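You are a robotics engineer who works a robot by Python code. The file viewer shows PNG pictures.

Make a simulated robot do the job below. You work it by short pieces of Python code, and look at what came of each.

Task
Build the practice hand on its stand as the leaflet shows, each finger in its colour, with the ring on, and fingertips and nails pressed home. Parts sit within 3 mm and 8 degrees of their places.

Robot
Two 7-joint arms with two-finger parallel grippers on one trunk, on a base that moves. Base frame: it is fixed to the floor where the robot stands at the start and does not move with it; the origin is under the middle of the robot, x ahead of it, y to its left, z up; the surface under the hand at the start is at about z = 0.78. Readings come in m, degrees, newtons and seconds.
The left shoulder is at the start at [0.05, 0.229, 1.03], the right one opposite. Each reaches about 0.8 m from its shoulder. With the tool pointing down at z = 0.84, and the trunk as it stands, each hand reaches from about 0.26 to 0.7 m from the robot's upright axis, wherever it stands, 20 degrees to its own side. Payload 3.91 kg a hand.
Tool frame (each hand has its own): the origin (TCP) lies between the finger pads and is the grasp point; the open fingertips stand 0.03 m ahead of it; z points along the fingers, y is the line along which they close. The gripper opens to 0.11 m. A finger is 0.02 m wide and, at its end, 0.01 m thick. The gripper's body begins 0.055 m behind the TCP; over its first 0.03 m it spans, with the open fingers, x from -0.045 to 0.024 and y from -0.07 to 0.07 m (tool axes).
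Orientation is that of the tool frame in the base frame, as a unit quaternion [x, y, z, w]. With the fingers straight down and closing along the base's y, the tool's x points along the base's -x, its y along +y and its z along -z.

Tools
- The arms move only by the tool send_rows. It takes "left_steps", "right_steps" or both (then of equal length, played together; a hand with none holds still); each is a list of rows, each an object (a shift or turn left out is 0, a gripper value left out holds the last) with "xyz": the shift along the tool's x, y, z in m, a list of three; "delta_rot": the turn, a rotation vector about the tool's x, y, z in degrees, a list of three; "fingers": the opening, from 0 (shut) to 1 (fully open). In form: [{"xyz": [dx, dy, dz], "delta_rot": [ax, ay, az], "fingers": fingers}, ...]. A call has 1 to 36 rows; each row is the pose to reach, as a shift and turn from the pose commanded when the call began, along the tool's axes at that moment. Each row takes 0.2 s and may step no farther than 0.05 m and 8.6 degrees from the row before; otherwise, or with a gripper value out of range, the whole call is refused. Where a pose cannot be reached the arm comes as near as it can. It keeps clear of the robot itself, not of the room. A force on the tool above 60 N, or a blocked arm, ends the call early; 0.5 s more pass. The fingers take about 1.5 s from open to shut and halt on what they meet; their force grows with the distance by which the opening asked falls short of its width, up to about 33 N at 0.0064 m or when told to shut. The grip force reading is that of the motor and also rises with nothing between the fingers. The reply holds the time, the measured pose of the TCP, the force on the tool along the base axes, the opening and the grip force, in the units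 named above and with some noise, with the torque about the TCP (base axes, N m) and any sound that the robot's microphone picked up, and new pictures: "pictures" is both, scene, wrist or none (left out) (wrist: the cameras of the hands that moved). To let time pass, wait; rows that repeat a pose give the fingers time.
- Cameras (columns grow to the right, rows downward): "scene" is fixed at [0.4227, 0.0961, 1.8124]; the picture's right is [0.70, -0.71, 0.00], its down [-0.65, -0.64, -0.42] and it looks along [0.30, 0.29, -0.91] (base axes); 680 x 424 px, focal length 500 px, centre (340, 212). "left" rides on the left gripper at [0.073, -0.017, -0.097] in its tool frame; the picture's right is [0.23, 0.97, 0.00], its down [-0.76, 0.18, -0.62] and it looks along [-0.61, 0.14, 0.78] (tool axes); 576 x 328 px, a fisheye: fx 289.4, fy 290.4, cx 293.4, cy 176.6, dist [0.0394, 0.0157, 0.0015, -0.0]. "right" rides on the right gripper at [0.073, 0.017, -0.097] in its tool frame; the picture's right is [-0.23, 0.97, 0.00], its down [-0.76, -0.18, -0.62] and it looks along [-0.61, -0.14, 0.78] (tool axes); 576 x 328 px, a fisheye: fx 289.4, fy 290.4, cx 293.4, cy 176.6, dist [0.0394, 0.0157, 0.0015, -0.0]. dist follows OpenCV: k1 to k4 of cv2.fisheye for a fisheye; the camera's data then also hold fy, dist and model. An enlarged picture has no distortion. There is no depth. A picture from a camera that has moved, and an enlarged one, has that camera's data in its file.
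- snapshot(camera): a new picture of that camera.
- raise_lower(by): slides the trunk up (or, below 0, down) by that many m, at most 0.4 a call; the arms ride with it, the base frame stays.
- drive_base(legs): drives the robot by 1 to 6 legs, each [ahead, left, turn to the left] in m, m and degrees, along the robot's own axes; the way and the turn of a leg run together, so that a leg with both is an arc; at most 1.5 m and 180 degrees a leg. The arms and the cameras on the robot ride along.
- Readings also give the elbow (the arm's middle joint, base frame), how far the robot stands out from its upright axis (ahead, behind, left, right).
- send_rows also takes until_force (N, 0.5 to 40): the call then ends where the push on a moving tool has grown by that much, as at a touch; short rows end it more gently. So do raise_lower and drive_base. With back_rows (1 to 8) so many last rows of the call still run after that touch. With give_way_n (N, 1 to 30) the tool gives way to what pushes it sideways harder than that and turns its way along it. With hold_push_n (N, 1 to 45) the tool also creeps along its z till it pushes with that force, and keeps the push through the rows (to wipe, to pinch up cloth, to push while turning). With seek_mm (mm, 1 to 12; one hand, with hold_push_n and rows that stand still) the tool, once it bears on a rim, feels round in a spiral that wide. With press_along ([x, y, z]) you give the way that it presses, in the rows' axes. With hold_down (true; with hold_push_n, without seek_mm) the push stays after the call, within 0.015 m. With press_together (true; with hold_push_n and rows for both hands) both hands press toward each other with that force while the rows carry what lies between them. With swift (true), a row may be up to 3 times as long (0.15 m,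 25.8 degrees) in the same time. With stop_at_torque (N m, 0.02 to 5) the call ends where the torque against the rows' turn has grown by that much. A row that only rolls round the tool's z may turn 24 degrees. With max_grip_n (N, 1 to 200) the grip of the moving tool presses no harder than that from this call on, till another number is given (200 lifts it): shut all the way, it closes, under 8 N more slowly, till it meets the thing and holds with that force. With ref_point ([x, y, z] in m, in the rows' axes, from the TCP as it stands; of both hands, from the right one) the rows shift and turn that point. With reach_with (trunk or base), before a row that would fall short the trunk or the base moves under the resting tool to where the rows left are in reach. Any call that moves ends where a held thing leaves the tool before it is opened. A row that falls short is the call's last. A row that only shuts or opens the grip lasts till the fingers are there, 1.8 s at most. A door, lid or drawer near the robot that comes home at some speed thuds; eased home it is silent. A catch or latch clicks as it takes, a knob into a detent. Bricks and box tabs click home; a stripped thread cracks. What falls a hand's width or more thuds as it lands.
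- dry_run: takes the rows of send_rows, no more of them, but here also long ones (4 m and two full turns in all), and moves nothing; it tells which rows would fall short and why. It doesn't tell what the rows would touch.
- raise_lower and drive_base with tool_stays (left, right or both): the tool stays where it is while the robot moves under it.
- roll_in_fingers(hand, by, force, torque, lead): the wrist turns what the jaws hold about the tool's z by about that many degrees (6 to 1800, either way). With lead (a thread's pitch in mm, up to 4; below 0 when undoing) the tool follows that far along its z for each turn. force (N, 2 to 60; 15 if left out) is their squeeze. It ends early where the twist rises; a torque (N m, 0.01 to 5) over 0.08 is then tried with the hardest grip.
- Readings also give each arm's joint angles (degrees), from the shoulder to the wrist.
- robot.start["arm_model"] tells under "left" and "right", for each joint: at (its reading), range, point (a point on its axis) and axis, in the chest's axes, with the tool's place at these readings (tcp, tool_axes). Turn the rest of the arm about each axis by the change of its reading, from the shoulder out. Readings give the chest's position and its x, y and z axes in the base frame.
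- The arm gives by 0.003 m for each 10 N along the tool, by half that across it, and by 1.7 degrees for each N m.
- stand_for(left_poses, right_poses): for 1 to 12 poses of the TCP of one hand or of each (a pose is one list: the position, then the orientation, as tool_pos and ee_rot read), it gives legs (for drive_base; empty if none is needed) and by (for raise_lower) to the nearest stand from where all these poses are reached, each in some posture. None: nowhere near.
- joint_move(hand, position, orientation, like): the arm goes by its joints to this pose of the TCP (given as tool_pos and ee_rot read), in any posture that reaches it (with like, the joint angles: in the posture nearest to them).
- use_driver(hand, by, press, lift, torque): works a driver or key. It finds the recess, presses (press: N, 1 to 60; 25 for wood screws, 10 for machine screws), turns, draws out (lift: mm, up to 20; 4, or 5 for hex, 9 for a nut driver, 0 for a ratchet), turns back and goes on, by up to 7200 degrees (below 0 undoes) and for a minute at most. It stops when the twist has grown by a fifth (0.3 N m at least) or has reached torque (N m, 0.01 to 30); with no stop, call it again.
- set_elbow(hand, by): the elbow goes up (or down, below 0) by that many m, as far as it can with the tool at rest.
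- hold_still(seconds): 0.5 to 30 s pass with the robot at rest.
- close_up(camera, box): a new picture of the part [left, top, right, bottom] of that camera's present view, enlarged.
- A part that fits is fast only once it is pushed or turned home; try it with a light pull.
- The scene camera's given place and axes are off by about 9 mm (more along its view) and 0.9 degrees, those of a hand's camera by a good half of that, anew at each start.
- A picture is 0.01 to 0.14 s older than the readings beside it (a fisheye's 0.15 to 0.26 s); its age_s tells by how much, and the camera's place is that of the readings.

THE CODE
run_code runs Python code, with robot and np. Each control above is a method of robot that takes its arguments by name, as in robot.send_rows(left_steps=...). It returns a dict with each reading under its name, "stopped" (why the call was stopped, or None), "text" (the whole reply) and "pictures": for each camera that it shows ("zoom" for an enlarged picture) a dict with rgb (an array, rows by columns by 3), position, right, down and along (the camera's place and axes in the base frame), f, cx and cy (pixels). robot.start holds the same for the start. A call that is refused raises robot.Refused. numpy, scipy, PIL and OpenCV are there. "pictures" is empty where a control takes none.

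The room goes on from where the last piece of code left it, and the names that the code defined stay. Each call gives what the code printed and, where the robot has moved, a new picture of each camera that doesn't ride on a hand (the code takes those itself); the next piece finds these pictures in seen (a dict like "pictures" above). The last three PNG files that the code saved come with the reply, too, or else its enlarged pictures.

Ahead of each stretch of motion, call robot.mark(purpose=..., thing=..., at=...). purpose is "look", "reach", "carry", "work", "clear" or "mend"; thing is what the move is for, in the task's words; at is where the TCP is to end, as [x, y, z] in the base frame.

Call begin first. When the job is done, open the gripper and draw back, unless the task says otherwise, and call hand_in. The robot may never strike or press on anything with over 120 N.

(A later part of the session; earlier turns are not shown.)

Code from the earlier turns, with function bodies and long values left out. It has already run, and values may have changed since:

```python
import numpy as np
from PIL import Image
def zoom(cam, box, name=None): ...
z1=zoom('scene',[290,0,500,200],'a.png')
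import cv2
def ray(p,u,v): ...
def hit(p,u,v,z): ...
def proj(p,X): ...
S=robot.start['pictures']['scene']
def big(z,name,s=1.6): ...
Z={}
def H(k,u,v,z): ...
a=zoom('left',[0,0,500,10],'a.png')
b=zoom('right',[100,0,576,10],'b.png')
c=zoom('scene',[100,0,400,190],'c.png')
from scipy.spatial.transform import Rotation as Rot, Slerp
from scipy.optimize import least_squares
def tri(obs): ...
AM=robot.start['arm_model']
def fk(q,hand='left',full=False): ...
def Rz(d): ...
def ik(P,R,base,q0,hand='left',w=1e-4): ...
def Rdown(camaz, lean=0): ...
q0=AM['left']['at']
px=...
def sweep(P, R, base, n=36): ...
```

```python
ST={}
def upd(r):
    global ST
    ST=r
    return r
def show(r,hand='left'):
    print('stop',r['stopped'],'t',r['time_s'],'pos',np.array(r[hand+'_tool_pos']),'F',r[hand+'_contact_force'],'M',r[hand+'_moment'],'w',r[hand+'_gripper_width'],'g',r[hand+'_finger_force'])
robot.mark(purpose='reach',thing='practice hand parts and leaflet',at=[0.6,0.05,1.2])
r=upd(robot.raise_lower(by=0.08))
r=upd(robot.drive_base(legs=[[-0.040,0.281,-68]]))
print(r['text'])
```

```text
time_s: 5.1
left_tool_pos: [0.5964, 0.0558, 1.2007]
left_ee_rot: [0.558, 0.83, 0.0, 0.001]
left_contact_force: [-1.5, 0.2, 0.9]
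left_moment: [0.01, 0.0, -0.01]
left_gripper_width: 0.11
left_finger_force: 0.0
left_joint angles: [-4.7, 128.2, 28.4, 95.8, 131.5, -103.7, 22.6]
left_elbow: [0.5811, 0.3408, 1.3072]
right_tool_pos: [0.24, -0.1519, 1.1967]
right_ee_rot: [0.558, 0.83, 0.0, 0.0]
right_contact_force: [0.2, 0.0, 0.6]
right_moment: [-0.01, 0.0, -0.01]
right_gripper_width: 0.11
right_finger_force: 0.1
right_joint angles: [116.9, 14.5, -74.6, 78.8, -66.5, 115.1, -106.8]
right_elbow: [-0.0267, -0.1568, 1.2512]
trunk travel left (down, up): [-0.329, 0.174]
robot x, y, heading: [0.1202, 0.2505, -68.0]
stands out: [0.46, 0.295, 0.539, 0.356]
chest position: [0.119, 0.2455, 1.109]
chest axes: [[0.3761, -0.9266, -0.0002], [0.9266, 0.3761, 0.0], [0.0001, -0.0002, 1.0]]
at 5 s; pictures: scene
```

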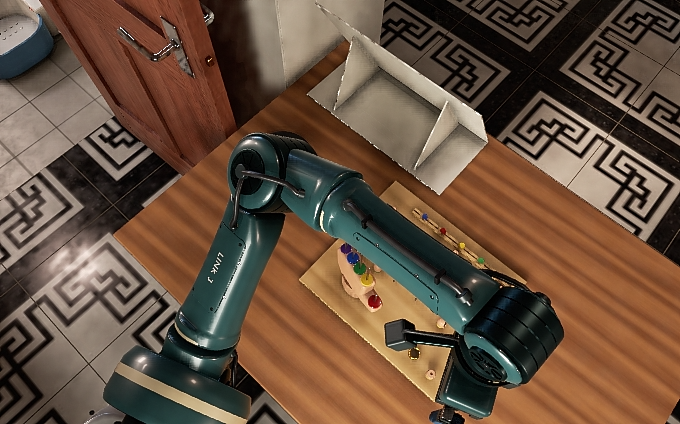

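```python
CMD={'P':np.array(ST['left_tool_pos'],float),'R':Rdown(112.1)}
print(Rot.from_matrix(CMD['R']).as_quat())
def meas(r=None):
    r=r or ST
    return np.array(r['left_tool_pos'],float),Rot.from_quat(r['left_ee_rot']).as_matrix()
def torows(poses):
    rows=[]
    for P,R,f in poses:
        d={'xyz':[float(v) for v in CMD['R'].T@(P-CMD['P'])],'delta_rot':[float(v) for v in np.degrees(Rot.from_matrix(CMD['R'].T@R).as_rotvec())]}
        if f is not None: d['fingers']=float(np.clip(f,0,1))
        rows.append(d)
    return rows
def seg(P0,R0,P1,R1,n,f0=None,f1=None,ease=False):
    sl=Slerp([0,1],Rot.from_matrix([R0,R1]));out=[]
    for i in range(1,n+1):
        s=i/n
        if ease: s=0.5*s+0.5*(3*s*s-2*s**3)
        out.append((P0+(P1-P0)*s,sl(s).as_matrix(),f1 if f0 is None else f0+(f1-f0)*s))
    return out
def nst(P0,R0,P1,R1,v=0.04,w=7):
    return int(max(1,np.ceil(np.linalg.norm(P1-P0)/v),np.ceil(np.degrees(Rot.from_matrix(R0.T@R1).magnitude())/w)))
def camat(P,R):
    return dict(position=P+R@np.array([0.073,-0.017,-0.097]),right=R@np.array([0.2287,0.9735,0]),down=R@np.array([-0.7612,0.1789,-0.6233]),along=R@np.array([-0.6068,0.1424,0.782]),f=289.4,fy=290.4,cx=293.4,cy=176.6,dist=[0.0394,0.0157,0.0015,0],model='fisheye')
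sheet=np.array([[1.143,0.304,0.78],[1.125,0.722,0.78],[0.973,0.7115,1.05],[0.991,0.291,1.05]])
nrm=np.cross(sheet[1]-sheet[0],sheet[3]-sheet[0]);nrm/=np.linalg.norm(nrm);print(nrm)
SH=np.array([0.350,0.285,1.109])
for az,lean in [(5,20),(5,30),(15,25)]:
  for wz,wy in [(1.30,0.36),(1.35,0.36),(1.33,0.40)]:
    R=Rdown(az,lean);wx=SH[0]+np.sqrt(0.597**2-(wz-SH[2])**2-(wy-SH[1])**2)
    P=np.array([wx,wy,wz])+0.19*R[:,2];cm=camat(P,R);d=cm['position']-sheet.mean(0)
    print(az,lean,P,cm['position'],'graz',round(np.degrees(np.arcsin(d@nrm/np.linalg.norm(d))),1),proj(cm,sheet).round().tolist())
```

```text
[0.5585 0.8295 0.     0.    ]
[0.87   0.0375 0.4916]
5 20 [0.9754 0.3657 1.1215] [1.0092 0.3857 1.2376] graz 18.7 [[346.0, 16.0], [98.0, -32.0], [-71.0, 54.0], [392.0, 148.0]]
5 20 [0.9558 0.3657 1.1715] [0.9896 0.3857 1.2876] graz 17.4 [[342.0, 12.0], [115.0, -34.0], [-28.0, 35.0], [377.0, 114.0]]
5 20 [0.9573 0.4057 1.1515] [0.9911 0.4257 1.2676] graz 17.7 [[366.0, 19.0], [129.0, -34.0], [-21.0, 39.0], [425.0, 134.0]]
5 30 [1.0053 0.3683 1.1355] [1.0184 0.3865 1.256 ] graz 20.7 [[329.0, 73.0], [98.0, 25.0], [-60.0, 100.0], [370.0, 200.0]]
5 30 [0.9857 0.3683 1.1855] [0.9988 0.3865 1.306 ] graz 19.2 [[325.0, 68.0], [114.0, 24.0], [-19.0, 85.0], [357.0, 168.0]]
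5 30 [0.9872 0.4083 1.1655] [1.0004 0.4265 1.286 ] graz 19.7 [[348.0, 74.0], [127.0, 25.0], [-11.0, 90.0], [402.0, 184.0]]
15 25 [0.9882 0.3808 1.1278] [1.0081 0.4037 1.2466] graz 19.3 [[357.0, 61.0], [130.0, -32.0], [-46.0, 15.0], [389.0, 195.0]]
15 25 [0.9686 0.3808 1.1778] [0.9885 0.4037 1.2966] graz 17.9 [[353.0, 55.0], [146.0, -30.0], [-1.0, 6.0], [377.0, 160.0]]
15 25 [0.9701 0.4208 1.1578] [0.99   0.4437 1.2766] graz 18.1 [[375.0, 66.0], [160.0, -28.0], [7.0, 13.0], [419.0, 186.0]]
at 5 s; pictures: none, as the robot has not moved
```

```python
def send(poses,hand='left',**kw):
    rows=torows(poses)
    r=upd(robot.send_rows(left_steps=rows,**kw))
    if r['stopped'] is None and not kw.get('hold_push_n') and not kw.get('give_way_n'):
        CMD['P']=poses[-1][0].copy();CMD['R']=poses[-1][1].copy()
    else:
        CMD['P'],CMD['R']=meas(r)
    return r
def dry(poses):
    return robot.dry_run(left_steps=torows(poses))['text']
P1=np.array([0.988,0.385,1.165]);R1=Rdown(3,30)
poses=seg(CMD['P'],CMD['R'],P1,R1,19,ease=True)
print(dry(poses))
```

```text
every row is in reach
at 5 s; pictures: scene
```

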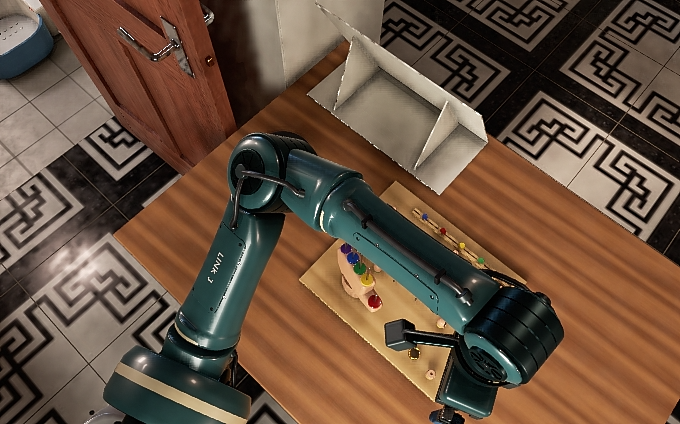

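```python
robot.mark(purpose='look',thing='leaflet',at=P1.tolist())
r=send(poses);print(r['text'])
L1=robot.snapshot(camera='left')['pictures']['left'];big(L1,'a.png',2)
zl=zoom('left',[0,0,420,240]);big(zl,'b.png',1.8)
```

```text
time_s: 9.4
left_tool_pos: [0.9879, 0.383, 1.1648]
left_ee_rot: [0.965, 0.027, 0.26, -0.007]
left_contact_force: [-0.5, 0.6, -0.2]
left_moment: [0.03, -0.05, 0.02]
left_gripper_width: 0.11
left_finger_force: 0.0
left_joint angles: [17.4, 111.8, -12.0, 36.3, 91.0, -81.0, -167.5]
left_elbow: [0.6139, 0.4071, 1.2211]
right_tool_pos: [0.2399, -0.1516, 1.1968]
right_ee_rot: [0.558, 0.83, 0.0, 0.0]
right_contact_force: [-0.3, 0.3, 0.1]
right_moment: [0.02, -0.01, 0.02]
right_gripper_width: 0.11
right_finger_force: 0.0
right_joint angles: [116.9, 14.5, -74.6, 78.8, -66.5, 115.1, -106.8]
right_elbow: [-0.0267, -0.1568, 1.2512]
left joints allow a turn about the tool's z of: [0.0, -340.0]
trunk travel left (down, up): [-0.329, 0.174]
robot x, y, heading: [0.1203, 0.2507, -68.0]
stands out: [0.46, 0.295, 0.899, 0.356]
chest position: [0.1191, 0.2458, 1.109]
chest axes: [[0.3758, -0.9267, 0.0001], [0.9267, 0.3758, 0.0001], [-0.0001, 0.0, 1.0]]
at 9 s; pictures: scene, a.png, b.png
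```

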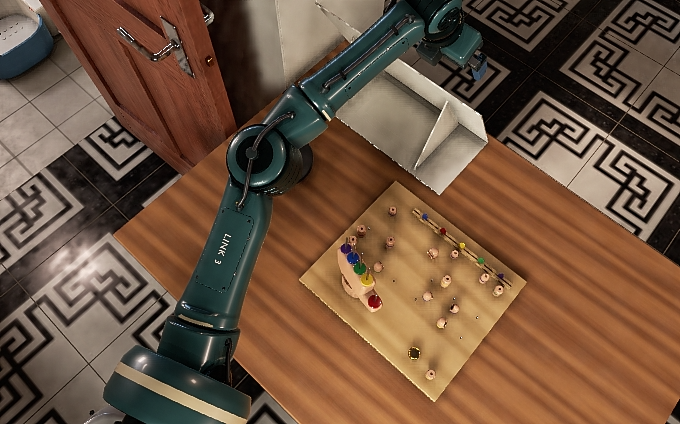

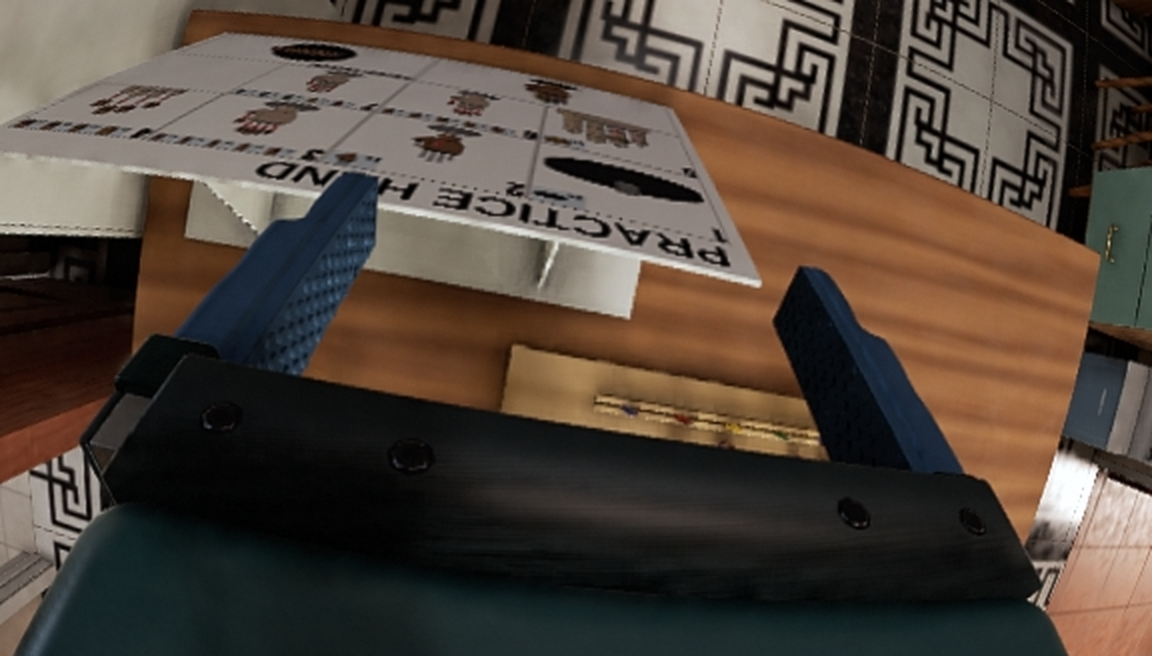

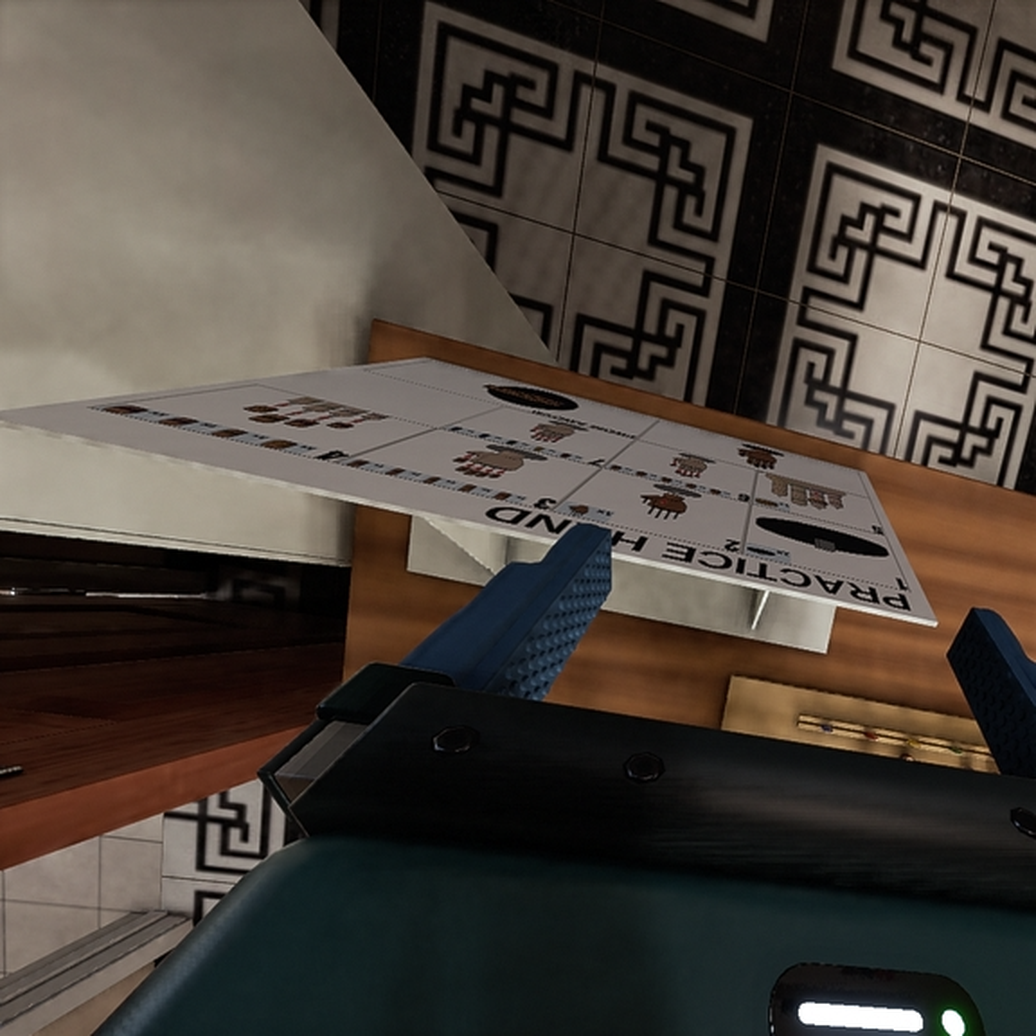

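```python
tiles=[]
for u in range(0,380,64):
    for v in (0,55,110):
        tiles.append(zoom('left',[u,max(v-15,0),u+96,max(v-15,0)+80]))
print(tiles[0]['f'],tiles[0]['rgb'].shape)
def zuv(u,v,s=1.8): return (u+.5)/s-.5,(v+.5)/s-.5
br=hit(zl,*zuv(866,473),0.783);bl=hit(zl,*zuv(427,358),0.783);print(br,bl,np.linalg.norm(br-bl))
# top right corner: perpendicular to the bottom edge
e=(bl-br)/np.linalg.norm(bl-br);d=ray(zl,*zuv(937,625));t=(br-zl['position'])@e/(d@e);tr=zl['position']+t*d;print(tr,np.linalg.norm(tr-br), tri([(zl,*zuv(937,625)),(z1,524,246)]))
tr=tri([(zl,*zuv(937,625)),(z1,524,246)])[0];tr=zl['position']+d*((tr-zl['position'])@d)
def mosaic(tiles,O,ex,ey,W,Hh):
    uu,vv=np.meshgrid(np.arange(W)/W,np.arange(Hh)/Hh)
    X=O+uu[...,None]*ex+vv[...,None]*ey
    acc=np.zeros((Hh,W,3));ws=np.zeros((Hh,W))
    for t in tiles:
        q=proj(t,X).astype(np.float32);h,w=t['rgb'].shape[:2]
        wt=np.clip(np.minimum(np.minimum(q[...,0],w-1-q[...,0]),np.minimum(q[...,1],h-1-q[...,1])),0,None)
        im=cv2.remap(t['rgb'],q[...,0],q[...,1],cv2.INTER_CUBIC)
        acc+=im*wt[...,None];ws+=wt
    return (acc/np.maximum(ws,1e-6)[...,None]).astype(np.uint8)
M=mosaic(tiles,tr,bl-br,br-tr,2100,1500)
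M=np.clip(M*1.5,0,255).astype(np.uint8)
Image.fromarray(M).resize((1400,1000),Image.LANCZOS).save('a.png')
```

```text
661.9 (576, 576, 3)
[1.1669 0.3049 0.783 ] [1.1465 0.7234 0.783 ] 0.41900626791485057
[1.0173 0.2977 1.0447] 0.3014913984861828 (array([1.0148, 0.2937, 1.0253]), [0.005583201242891776, 0.005583201242891678])
at 9 s; pictures: a.png
```

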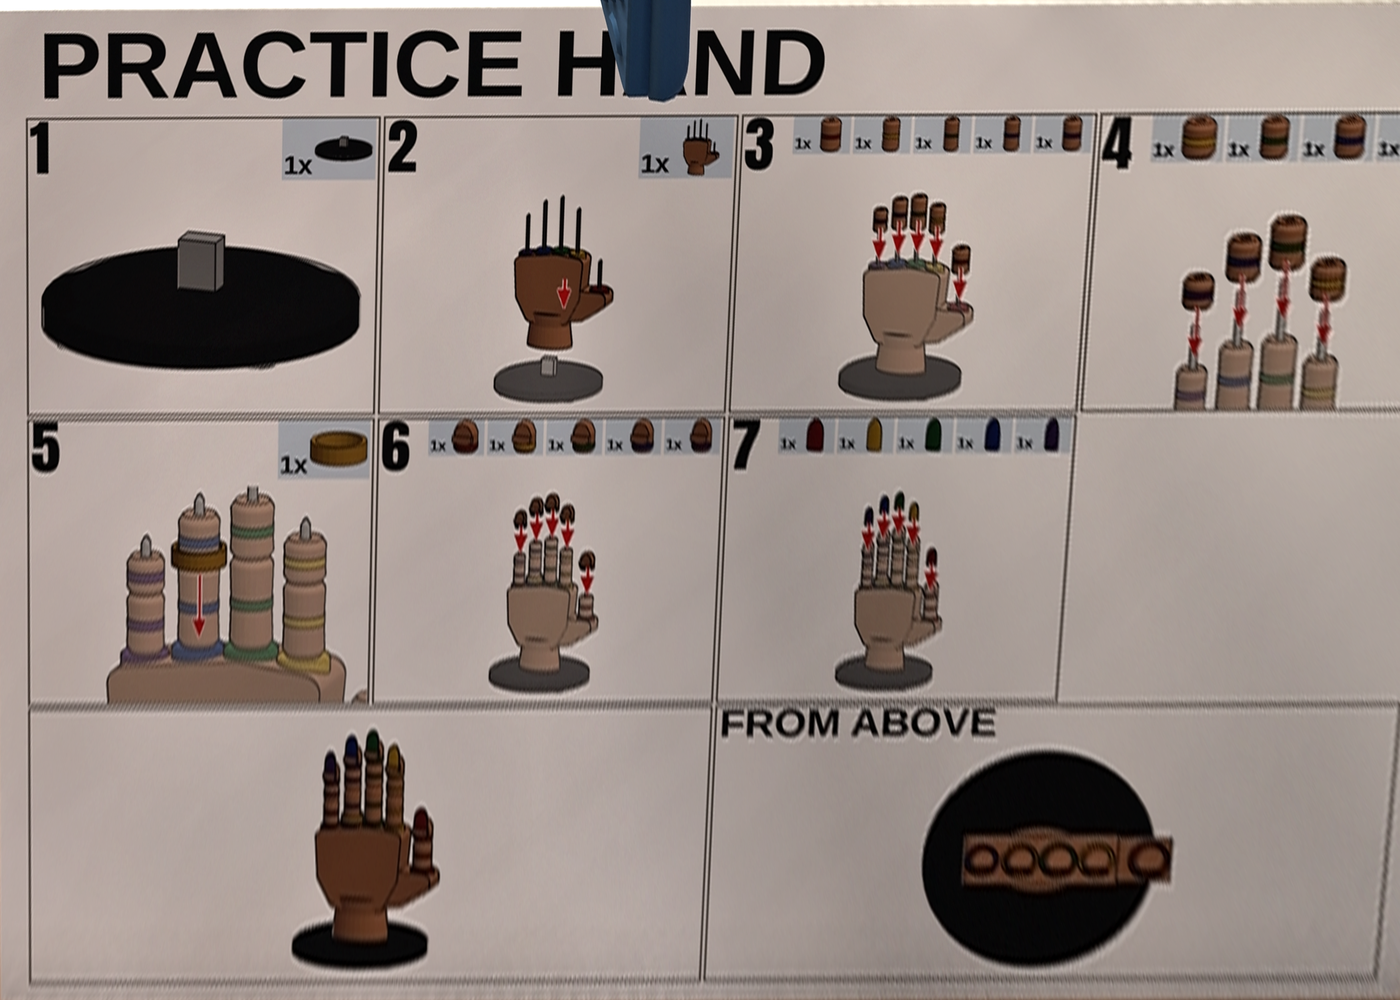

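```python
EX=bl-br;EY=br-tr
def leaf(u0,v0,u1,v1,name,W=900,n=2,gain=1.9):
    O=tr+EX*u0/1400+EY*v0/1000;ex=EX*(u1-u0)/1400;ey=EY*(v1-v0)/1000
    ts=[]
    for i in range(n):
        for j in range(n):
            cs=np.array([O+ex*(i+a_)/n+ey*(j+b_)/n for a_ in(-.1,1.1) for b_ in (-.1,1.1)])
            q=proj(L1,cs);box=[q[:,0].min(),q[:,1].min(),q[:,0].max(),q[:,1].max()]
            box=[int(max(0,box[0]-1)),int(max(0,box[1]-1)),int(box[2]+2),int(box[3]+2)]
            for k in range(2): ts.append(zoom('left',box))
    print([t['f'] for t in ts[::2]])
    M=mosaic(ts,O,ex,ey,W,int(W*(v1-v0)/(u1-u0)))
    Image.fromarray((255*np.clip(M/255*gain,0,1)**0.75).astype(np.uint8)).save(name)
leaf(250,715,500,985,'a.png',850)
leaf(890,730,1210,985,'b.png',1000)
leaf(740,410,1080,700,'c.png',1000)
```

```text
[2148.7, 2148.7, 2148.7, 2148.7]
[2148.7, 2148.7, 2148.7, 2148.7]
[2148.7, 2148.7, 1912.8, 2148.7]
at 9 s; pictures: a.png, b.png, c.png
```

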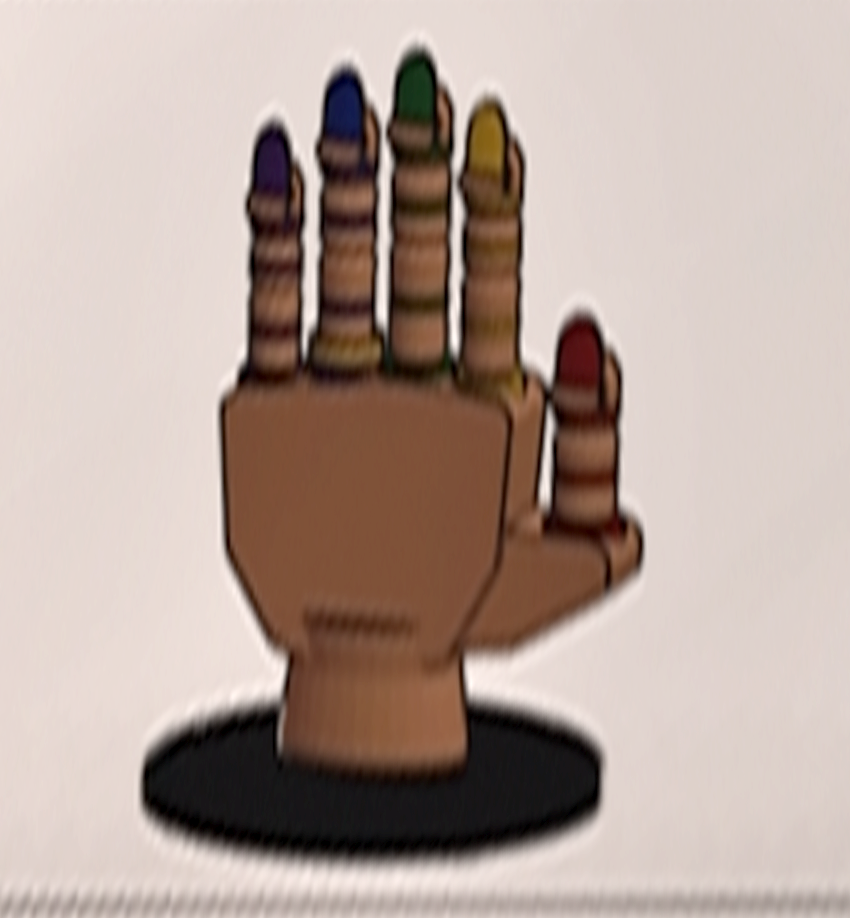

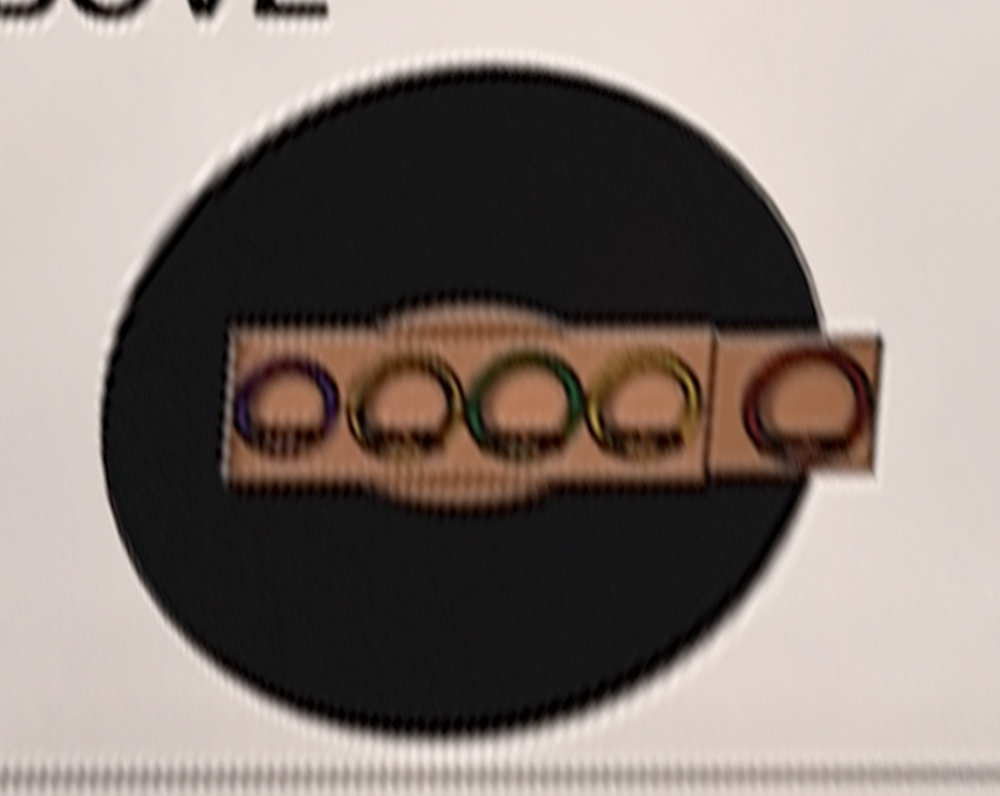

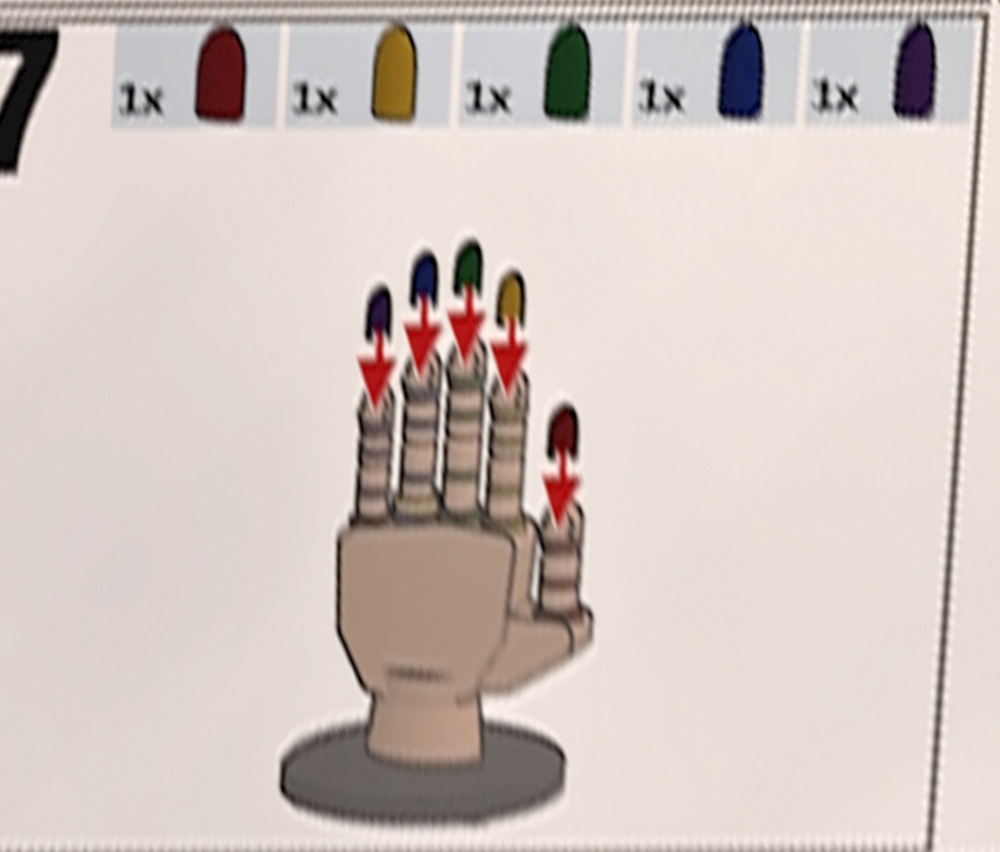

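```python
leaf(730,105,1500,420,'a.png',1500,3)
leaf(20,410,730,705,'b.png',1500,3)
leaf(20,105,740,420,'c.png',1400,3)
```

```text
[1225.5, 1355.7, 1493.9, 1038.9, 1158.4, 1302.3, 1071.7, 986.4, 1107.6]
[2148.7, 2148.7, 2148.7, 2148.7, 2148.7, 2148.7, 2005.1, 2099.8, 2148.7]
[1865.8, 2005.1, 2131.0, 1739.9, 1898.8, 2036.7, 1513.2, 1672.2, 1813.3]
at 9 s; pictures: a.png, b.png, c.png
```

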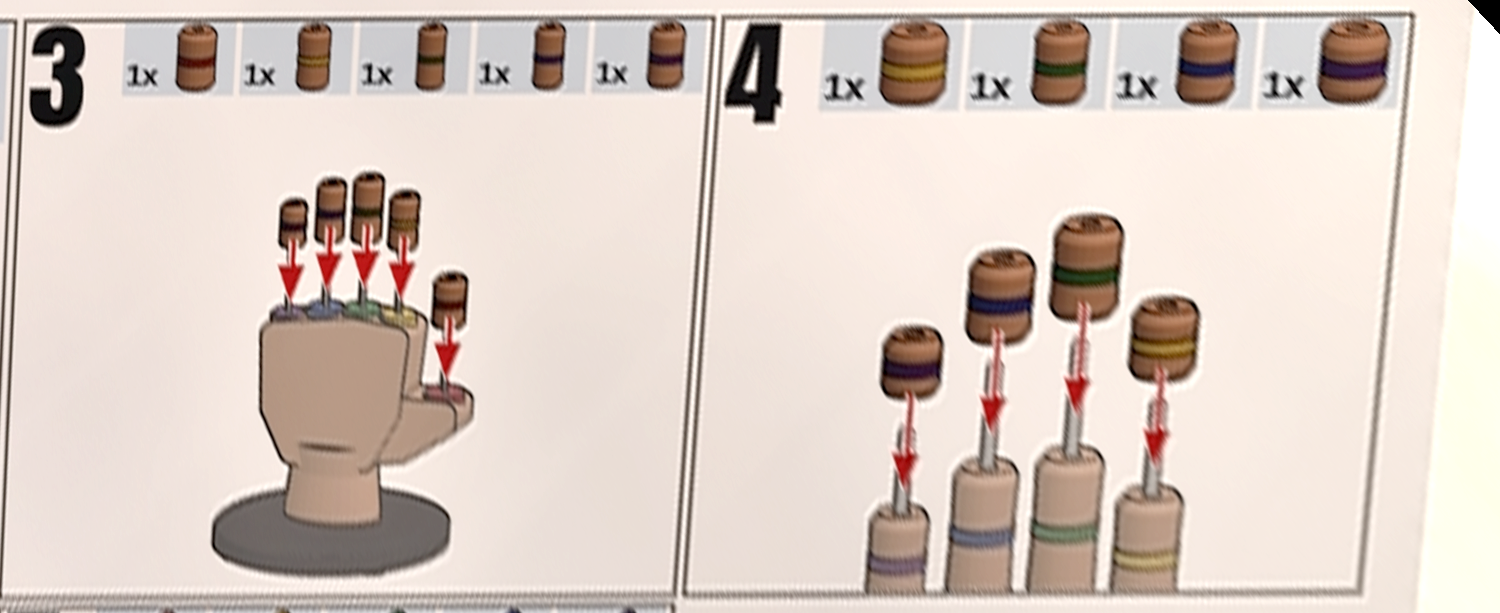

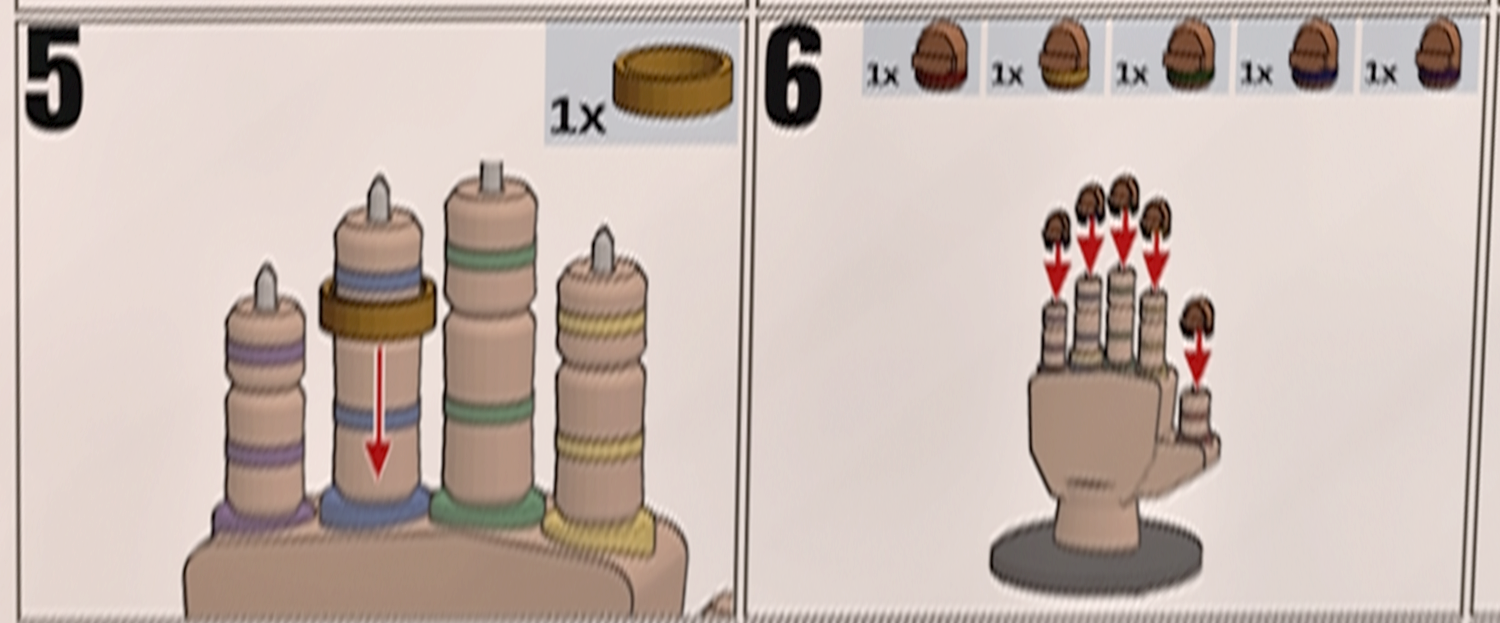

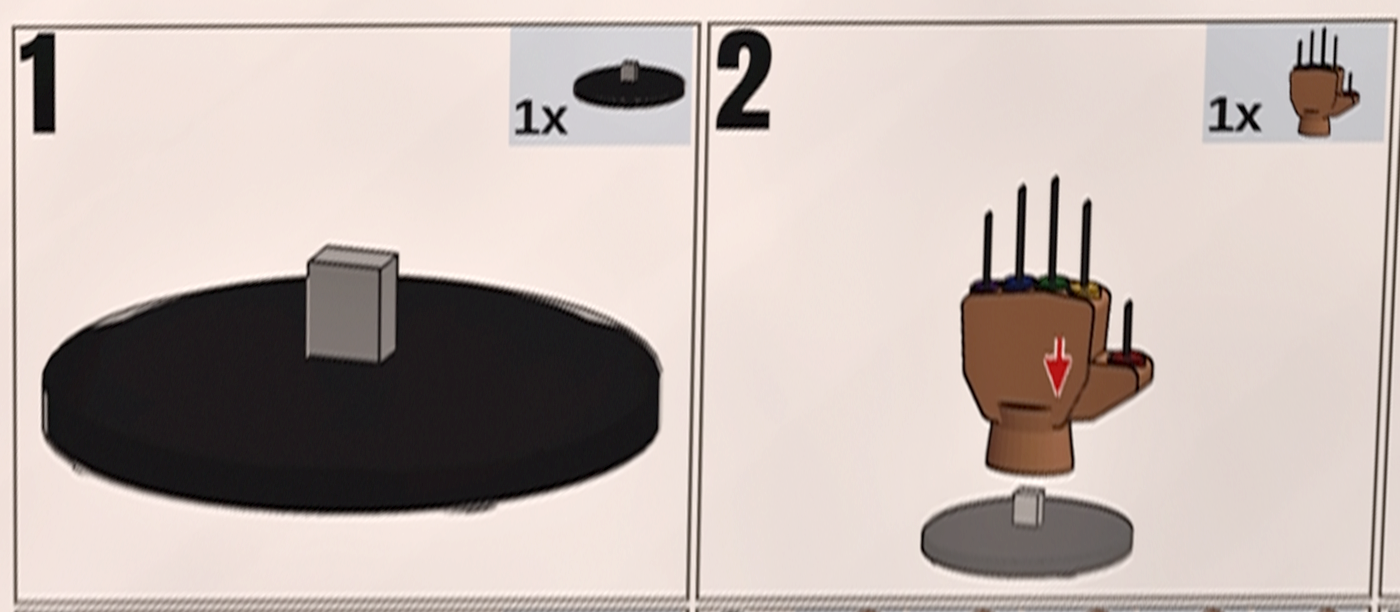

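```python
SC=[]
for u in range(290,520,75):
    for v in range(170,400,48):
        SC.append(zoom('scene',[u,v,u+113,v+70]))
SC.append(Z['d'])
def best(tiles,X):
    bs=None
    for t in tiles:
        q=proj(t,X);h,w=t['rgb'].shape[:2];m=min(q[0],w-q[0],q[1],h-q[1])
        if bs is None or m>bs[0]: bs=(m,t,q)
    return bs[1],bs[2]
g=zoom('scene',[380,0,520,90],'a.png')
V0=[zoom('left',b_) for b_ in ([235,150,315,230],[285,180,355,235],[345,190,415,235],[290,110,400,170])]
Image.fromarray(np.hstack([V0[0]['rgb'],V0[1]['rgb'],V0[2]['rgb']])).save('b.png')
rr=robot.snapshot(camera='right')['pictures']['right'];big(rr,'c.png',1.5)
print(proj(g,meas()[0]),proj(g,L1['position']))
print('door',tri([(zl,*zuv(130,815)),(c,262,200)]),[hit(zl,*zuv(u,v),z) for u,v,z in [(270,745,0.75),(130,795,0.9),(5,835,1.0)]])
```

```text
Traceback (most recent call last):
  File "code18", line 4, in <module>
    SC.append(zoom('scene',[u,v,u+113,v+70]))
              ~~~~^^^^^^^^^^^^^^^^^^^^^^^^^^
  File "code2", line 2, in zoom
    r=robot.close_up(camera=cam, box=box)
Refused: 432 is not a number from 0 to 424
at 9 s; pictures: 148_zoom.png, 149_zoom.png, 150_zoom.png
```

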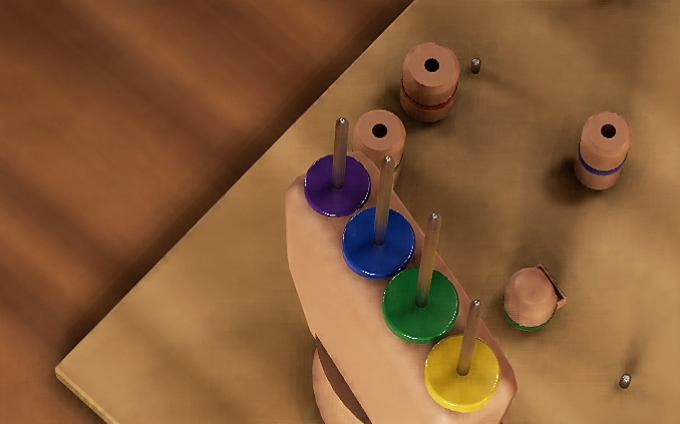

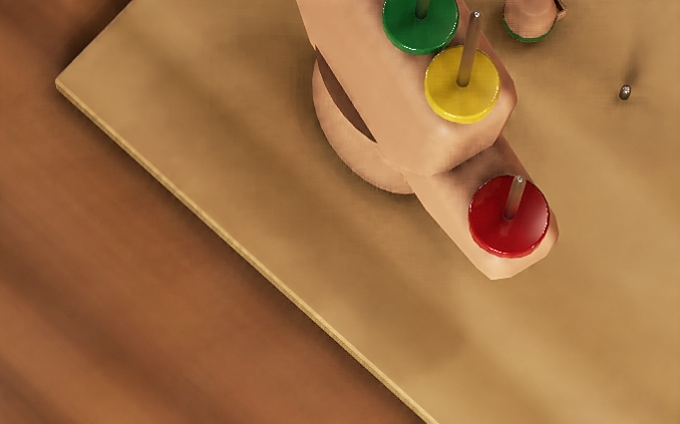

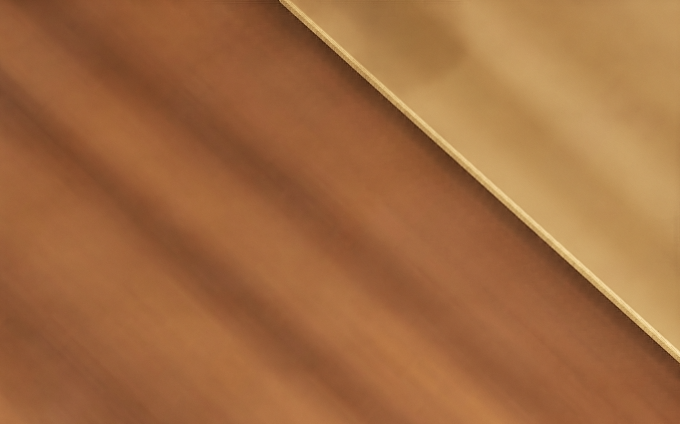

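```python
SC=[]
for u in range(290,520,75):
    for v in (170,216,262,308,354):
        SC.append(zoom('scene',[u,v,u+113,v+70]))
SC.append(Z['d'])
def best(tiles,X):
    bs=None
    for t in tiles:
        q=proj(t,X);h,w=t['rgb'].shape[:2];m=min(q[0],w-q[0],q[1],h-q[1])
        if bs is None or m>bs[0]: bs=(m,t,q)
    return bs[1],bs[2]
g=zoom('scene',[380,0,520,90],'a.png')
V0=[zoom('left',b_) for b_ in ([235,150,315,230],[285,180,355,235],[345,190,415,235],[290,110,400,170])]
Image.fromarray(np.hstack([V0[0]['rgb'],V0[1]['rgb'],V0[2]['rgb']])).save('b.png')
rr=robot.snapshot(camera='right')['pictures']['right'];big(rr,'c.png',1.5)
print(proj(g,meas()[0]),proj(g,L1['position']))
print('door',tri([(zl,*zuv(130,815)),(c,262,200)]),[hit(zl,*zuv(u,v),z) for u,v,z in [(270,745,0.75),(130,795,0.9),(5,835,1.0)]])
```

```text
[360.8915 211.5316] [ 416.3384 -113.6979]
door (array([0.7377, 0.802 , 0.899 ]), [0.0009070628274735031, 0.0009070628274734589]) [array([0.7395, 0.8372, 0.75  ]), array([0.7543, 0.8007, 0.9   ]), array([0.7837, 0.7518, 1.    ])]
at 9 s; pictures: a.png, b.png, c.png
```

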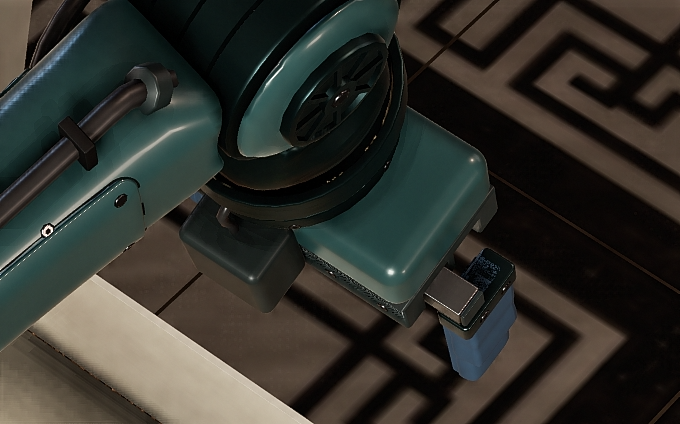

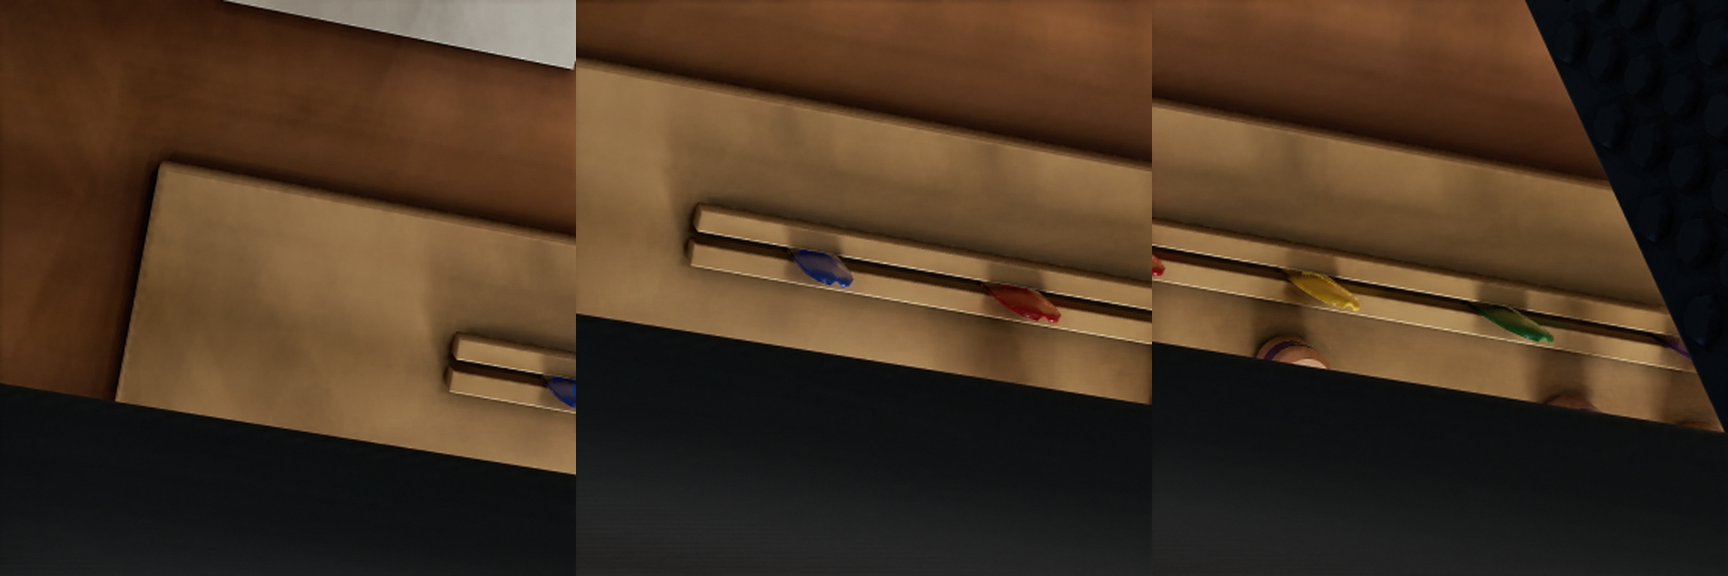

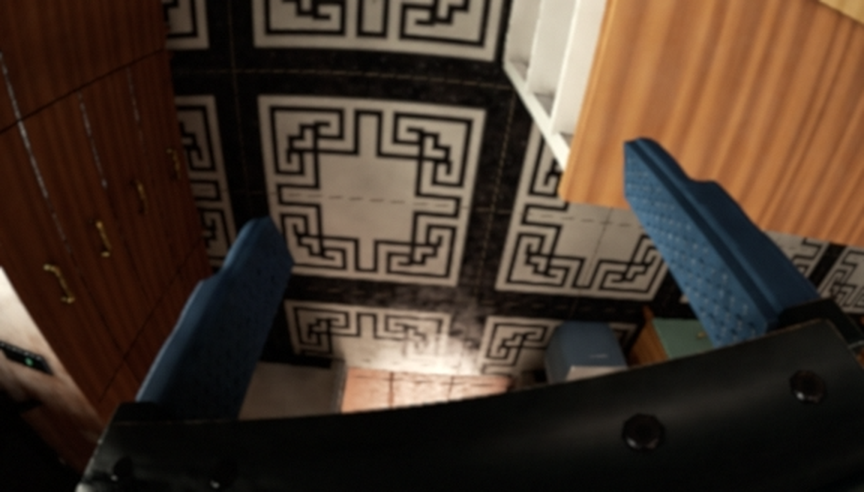

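```python
g0=zoom('scene',[0,150,340,424])
def totool(p,P,R):
    q=dict(p);q['position']=R.T@(p['position']-P)
    for k in('right','down','along'): q[k]=R.T@p[k]
    return q
Pa,Ra=np.array([0.356,0.3699,1.1197]),Rdown(180);Pb,Rb_=meas()
print('block',tri([(totool(g0,Pa,Ra),238,232),(totool(g,Pb,Rb_),243,252)]))
print('camcube',tri([(totool(g0,Pa,Ra),97,360),(totool(S,np.array([0.5964,0.0558,1.2007]),Rdown(112.1)),399,335)]))
im=np.ascontiguousarray(g['rgb'].copy())
for x in(-0.045,0.024):
    for y in(-0.07,0.07):
        for z in(-0.055,-0.085):
            cv2.circle(im,tuple(int(v) for v in proj(g,Pb+Rb_@np.array([x,y,z]))),3,(255,0,0),-1)
for x in(-0.01,0.01):
    for y in(-0.055,-0.065):
        cv2.circle(im,tuple(int(v) for v in proj(g,Pb+Rb_@np.array([x,y,0.03]))),3,(0,255,0),-1)
Image.fromarray(im).save('a.png')
F1=zoom('left',[130,70,210,150]);F2=zoom('left',[365,115,445,195])
Image.fromarray(np.clip(np.hstack([F1['rgb'],F2['rgb']])*2.0,0,255).astype(np.uint8)).save('b.png')
for F,y in((F1,-0.055),(F2,0.055)): print([proj(F,Pb+Rb_@np.array([x,y,0.03])) for x in(-0.01,0.01)])
```

```text
block (array([-0.0319,  0.0003, -0.0807]), [0.01482943351511241, 0.014829433515112423])
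camcube (array([ 0.0862, -0.0503, -0.186 ]), [0.002510480871751429, 0.0025104808717514087])
[array([436.8539, 438.5305]), array([435.9738, 223.5935])]
[array([141.843 , 387.6601]), array([245.9021, 199.2883])]
at 9 s; pictures: a.png, b.png
```

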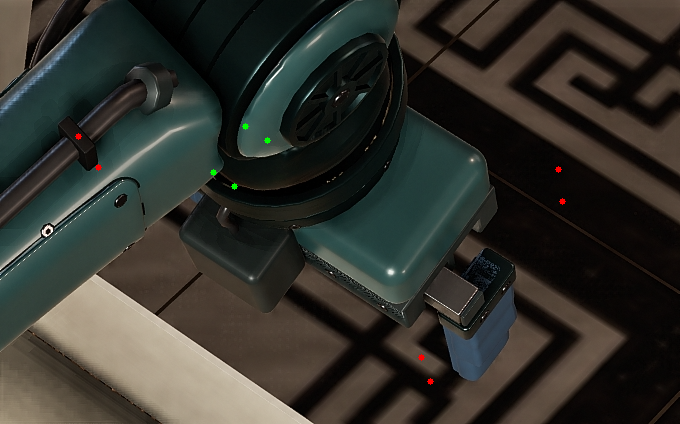

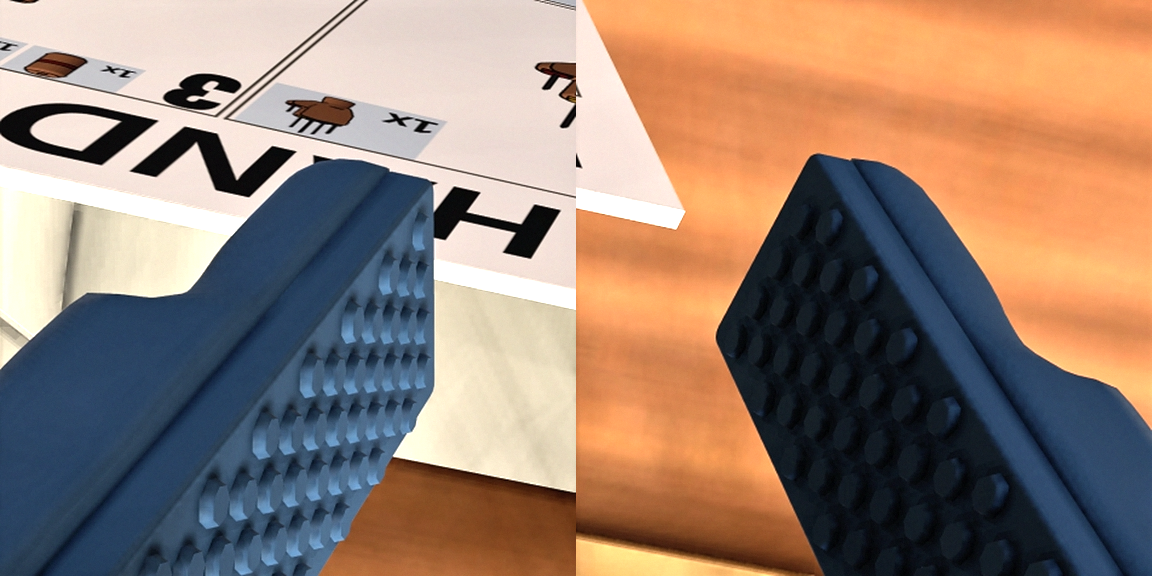

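```python
FING=[(totool(F1,Pb,Rb_),(434,392),(-0.01,-0.055,0.03)),(totool(F1,Pb,Rb_),(433,180),(0.01,-0.055,0.03)),(totool(F2,Pb,Rb_),(138,340),(-0.01,0.055,0.03)),(totool(F2,Pb,Rb_),(238,153),(0.01,0.055,0.03))]
CMD['P']=meas()[0]
P2=np.array([0.755,0.19,1.045]);R2=Rdown(45,32)
poses=seg(CMD['P'],CMD['R'],P2,R2,10,ease=True)
t=dry(poses);print(t)
if t.startswith('every'):
    robot.mark(purpose='reach',thing='palm',at=P2.tolist())
    r=send(poses);show(r);print(r['left_joint angles'],r['left_elbow'])
    L2=robot.snapshot(camera='left')['pictures']['left'];big(L2,'a.png',2)
    print(meas()[0]-P2)
```

```text
every row is in reach
stop None t 11.9 pos [0.7543 0.1905 1.0459] F [-0.3, -0.3, -0.3] M [0.02, 0.03, 0.01] w 0.11 g 0.0
[15.2, 117.0, -17.6, 110.0, 87.5, -98.8, -56.6] [0.6051, 0.4046, 1.2454]
[-0.0007  0.0005  0.0009]
at 12 s; pictures: scene, a.png
```

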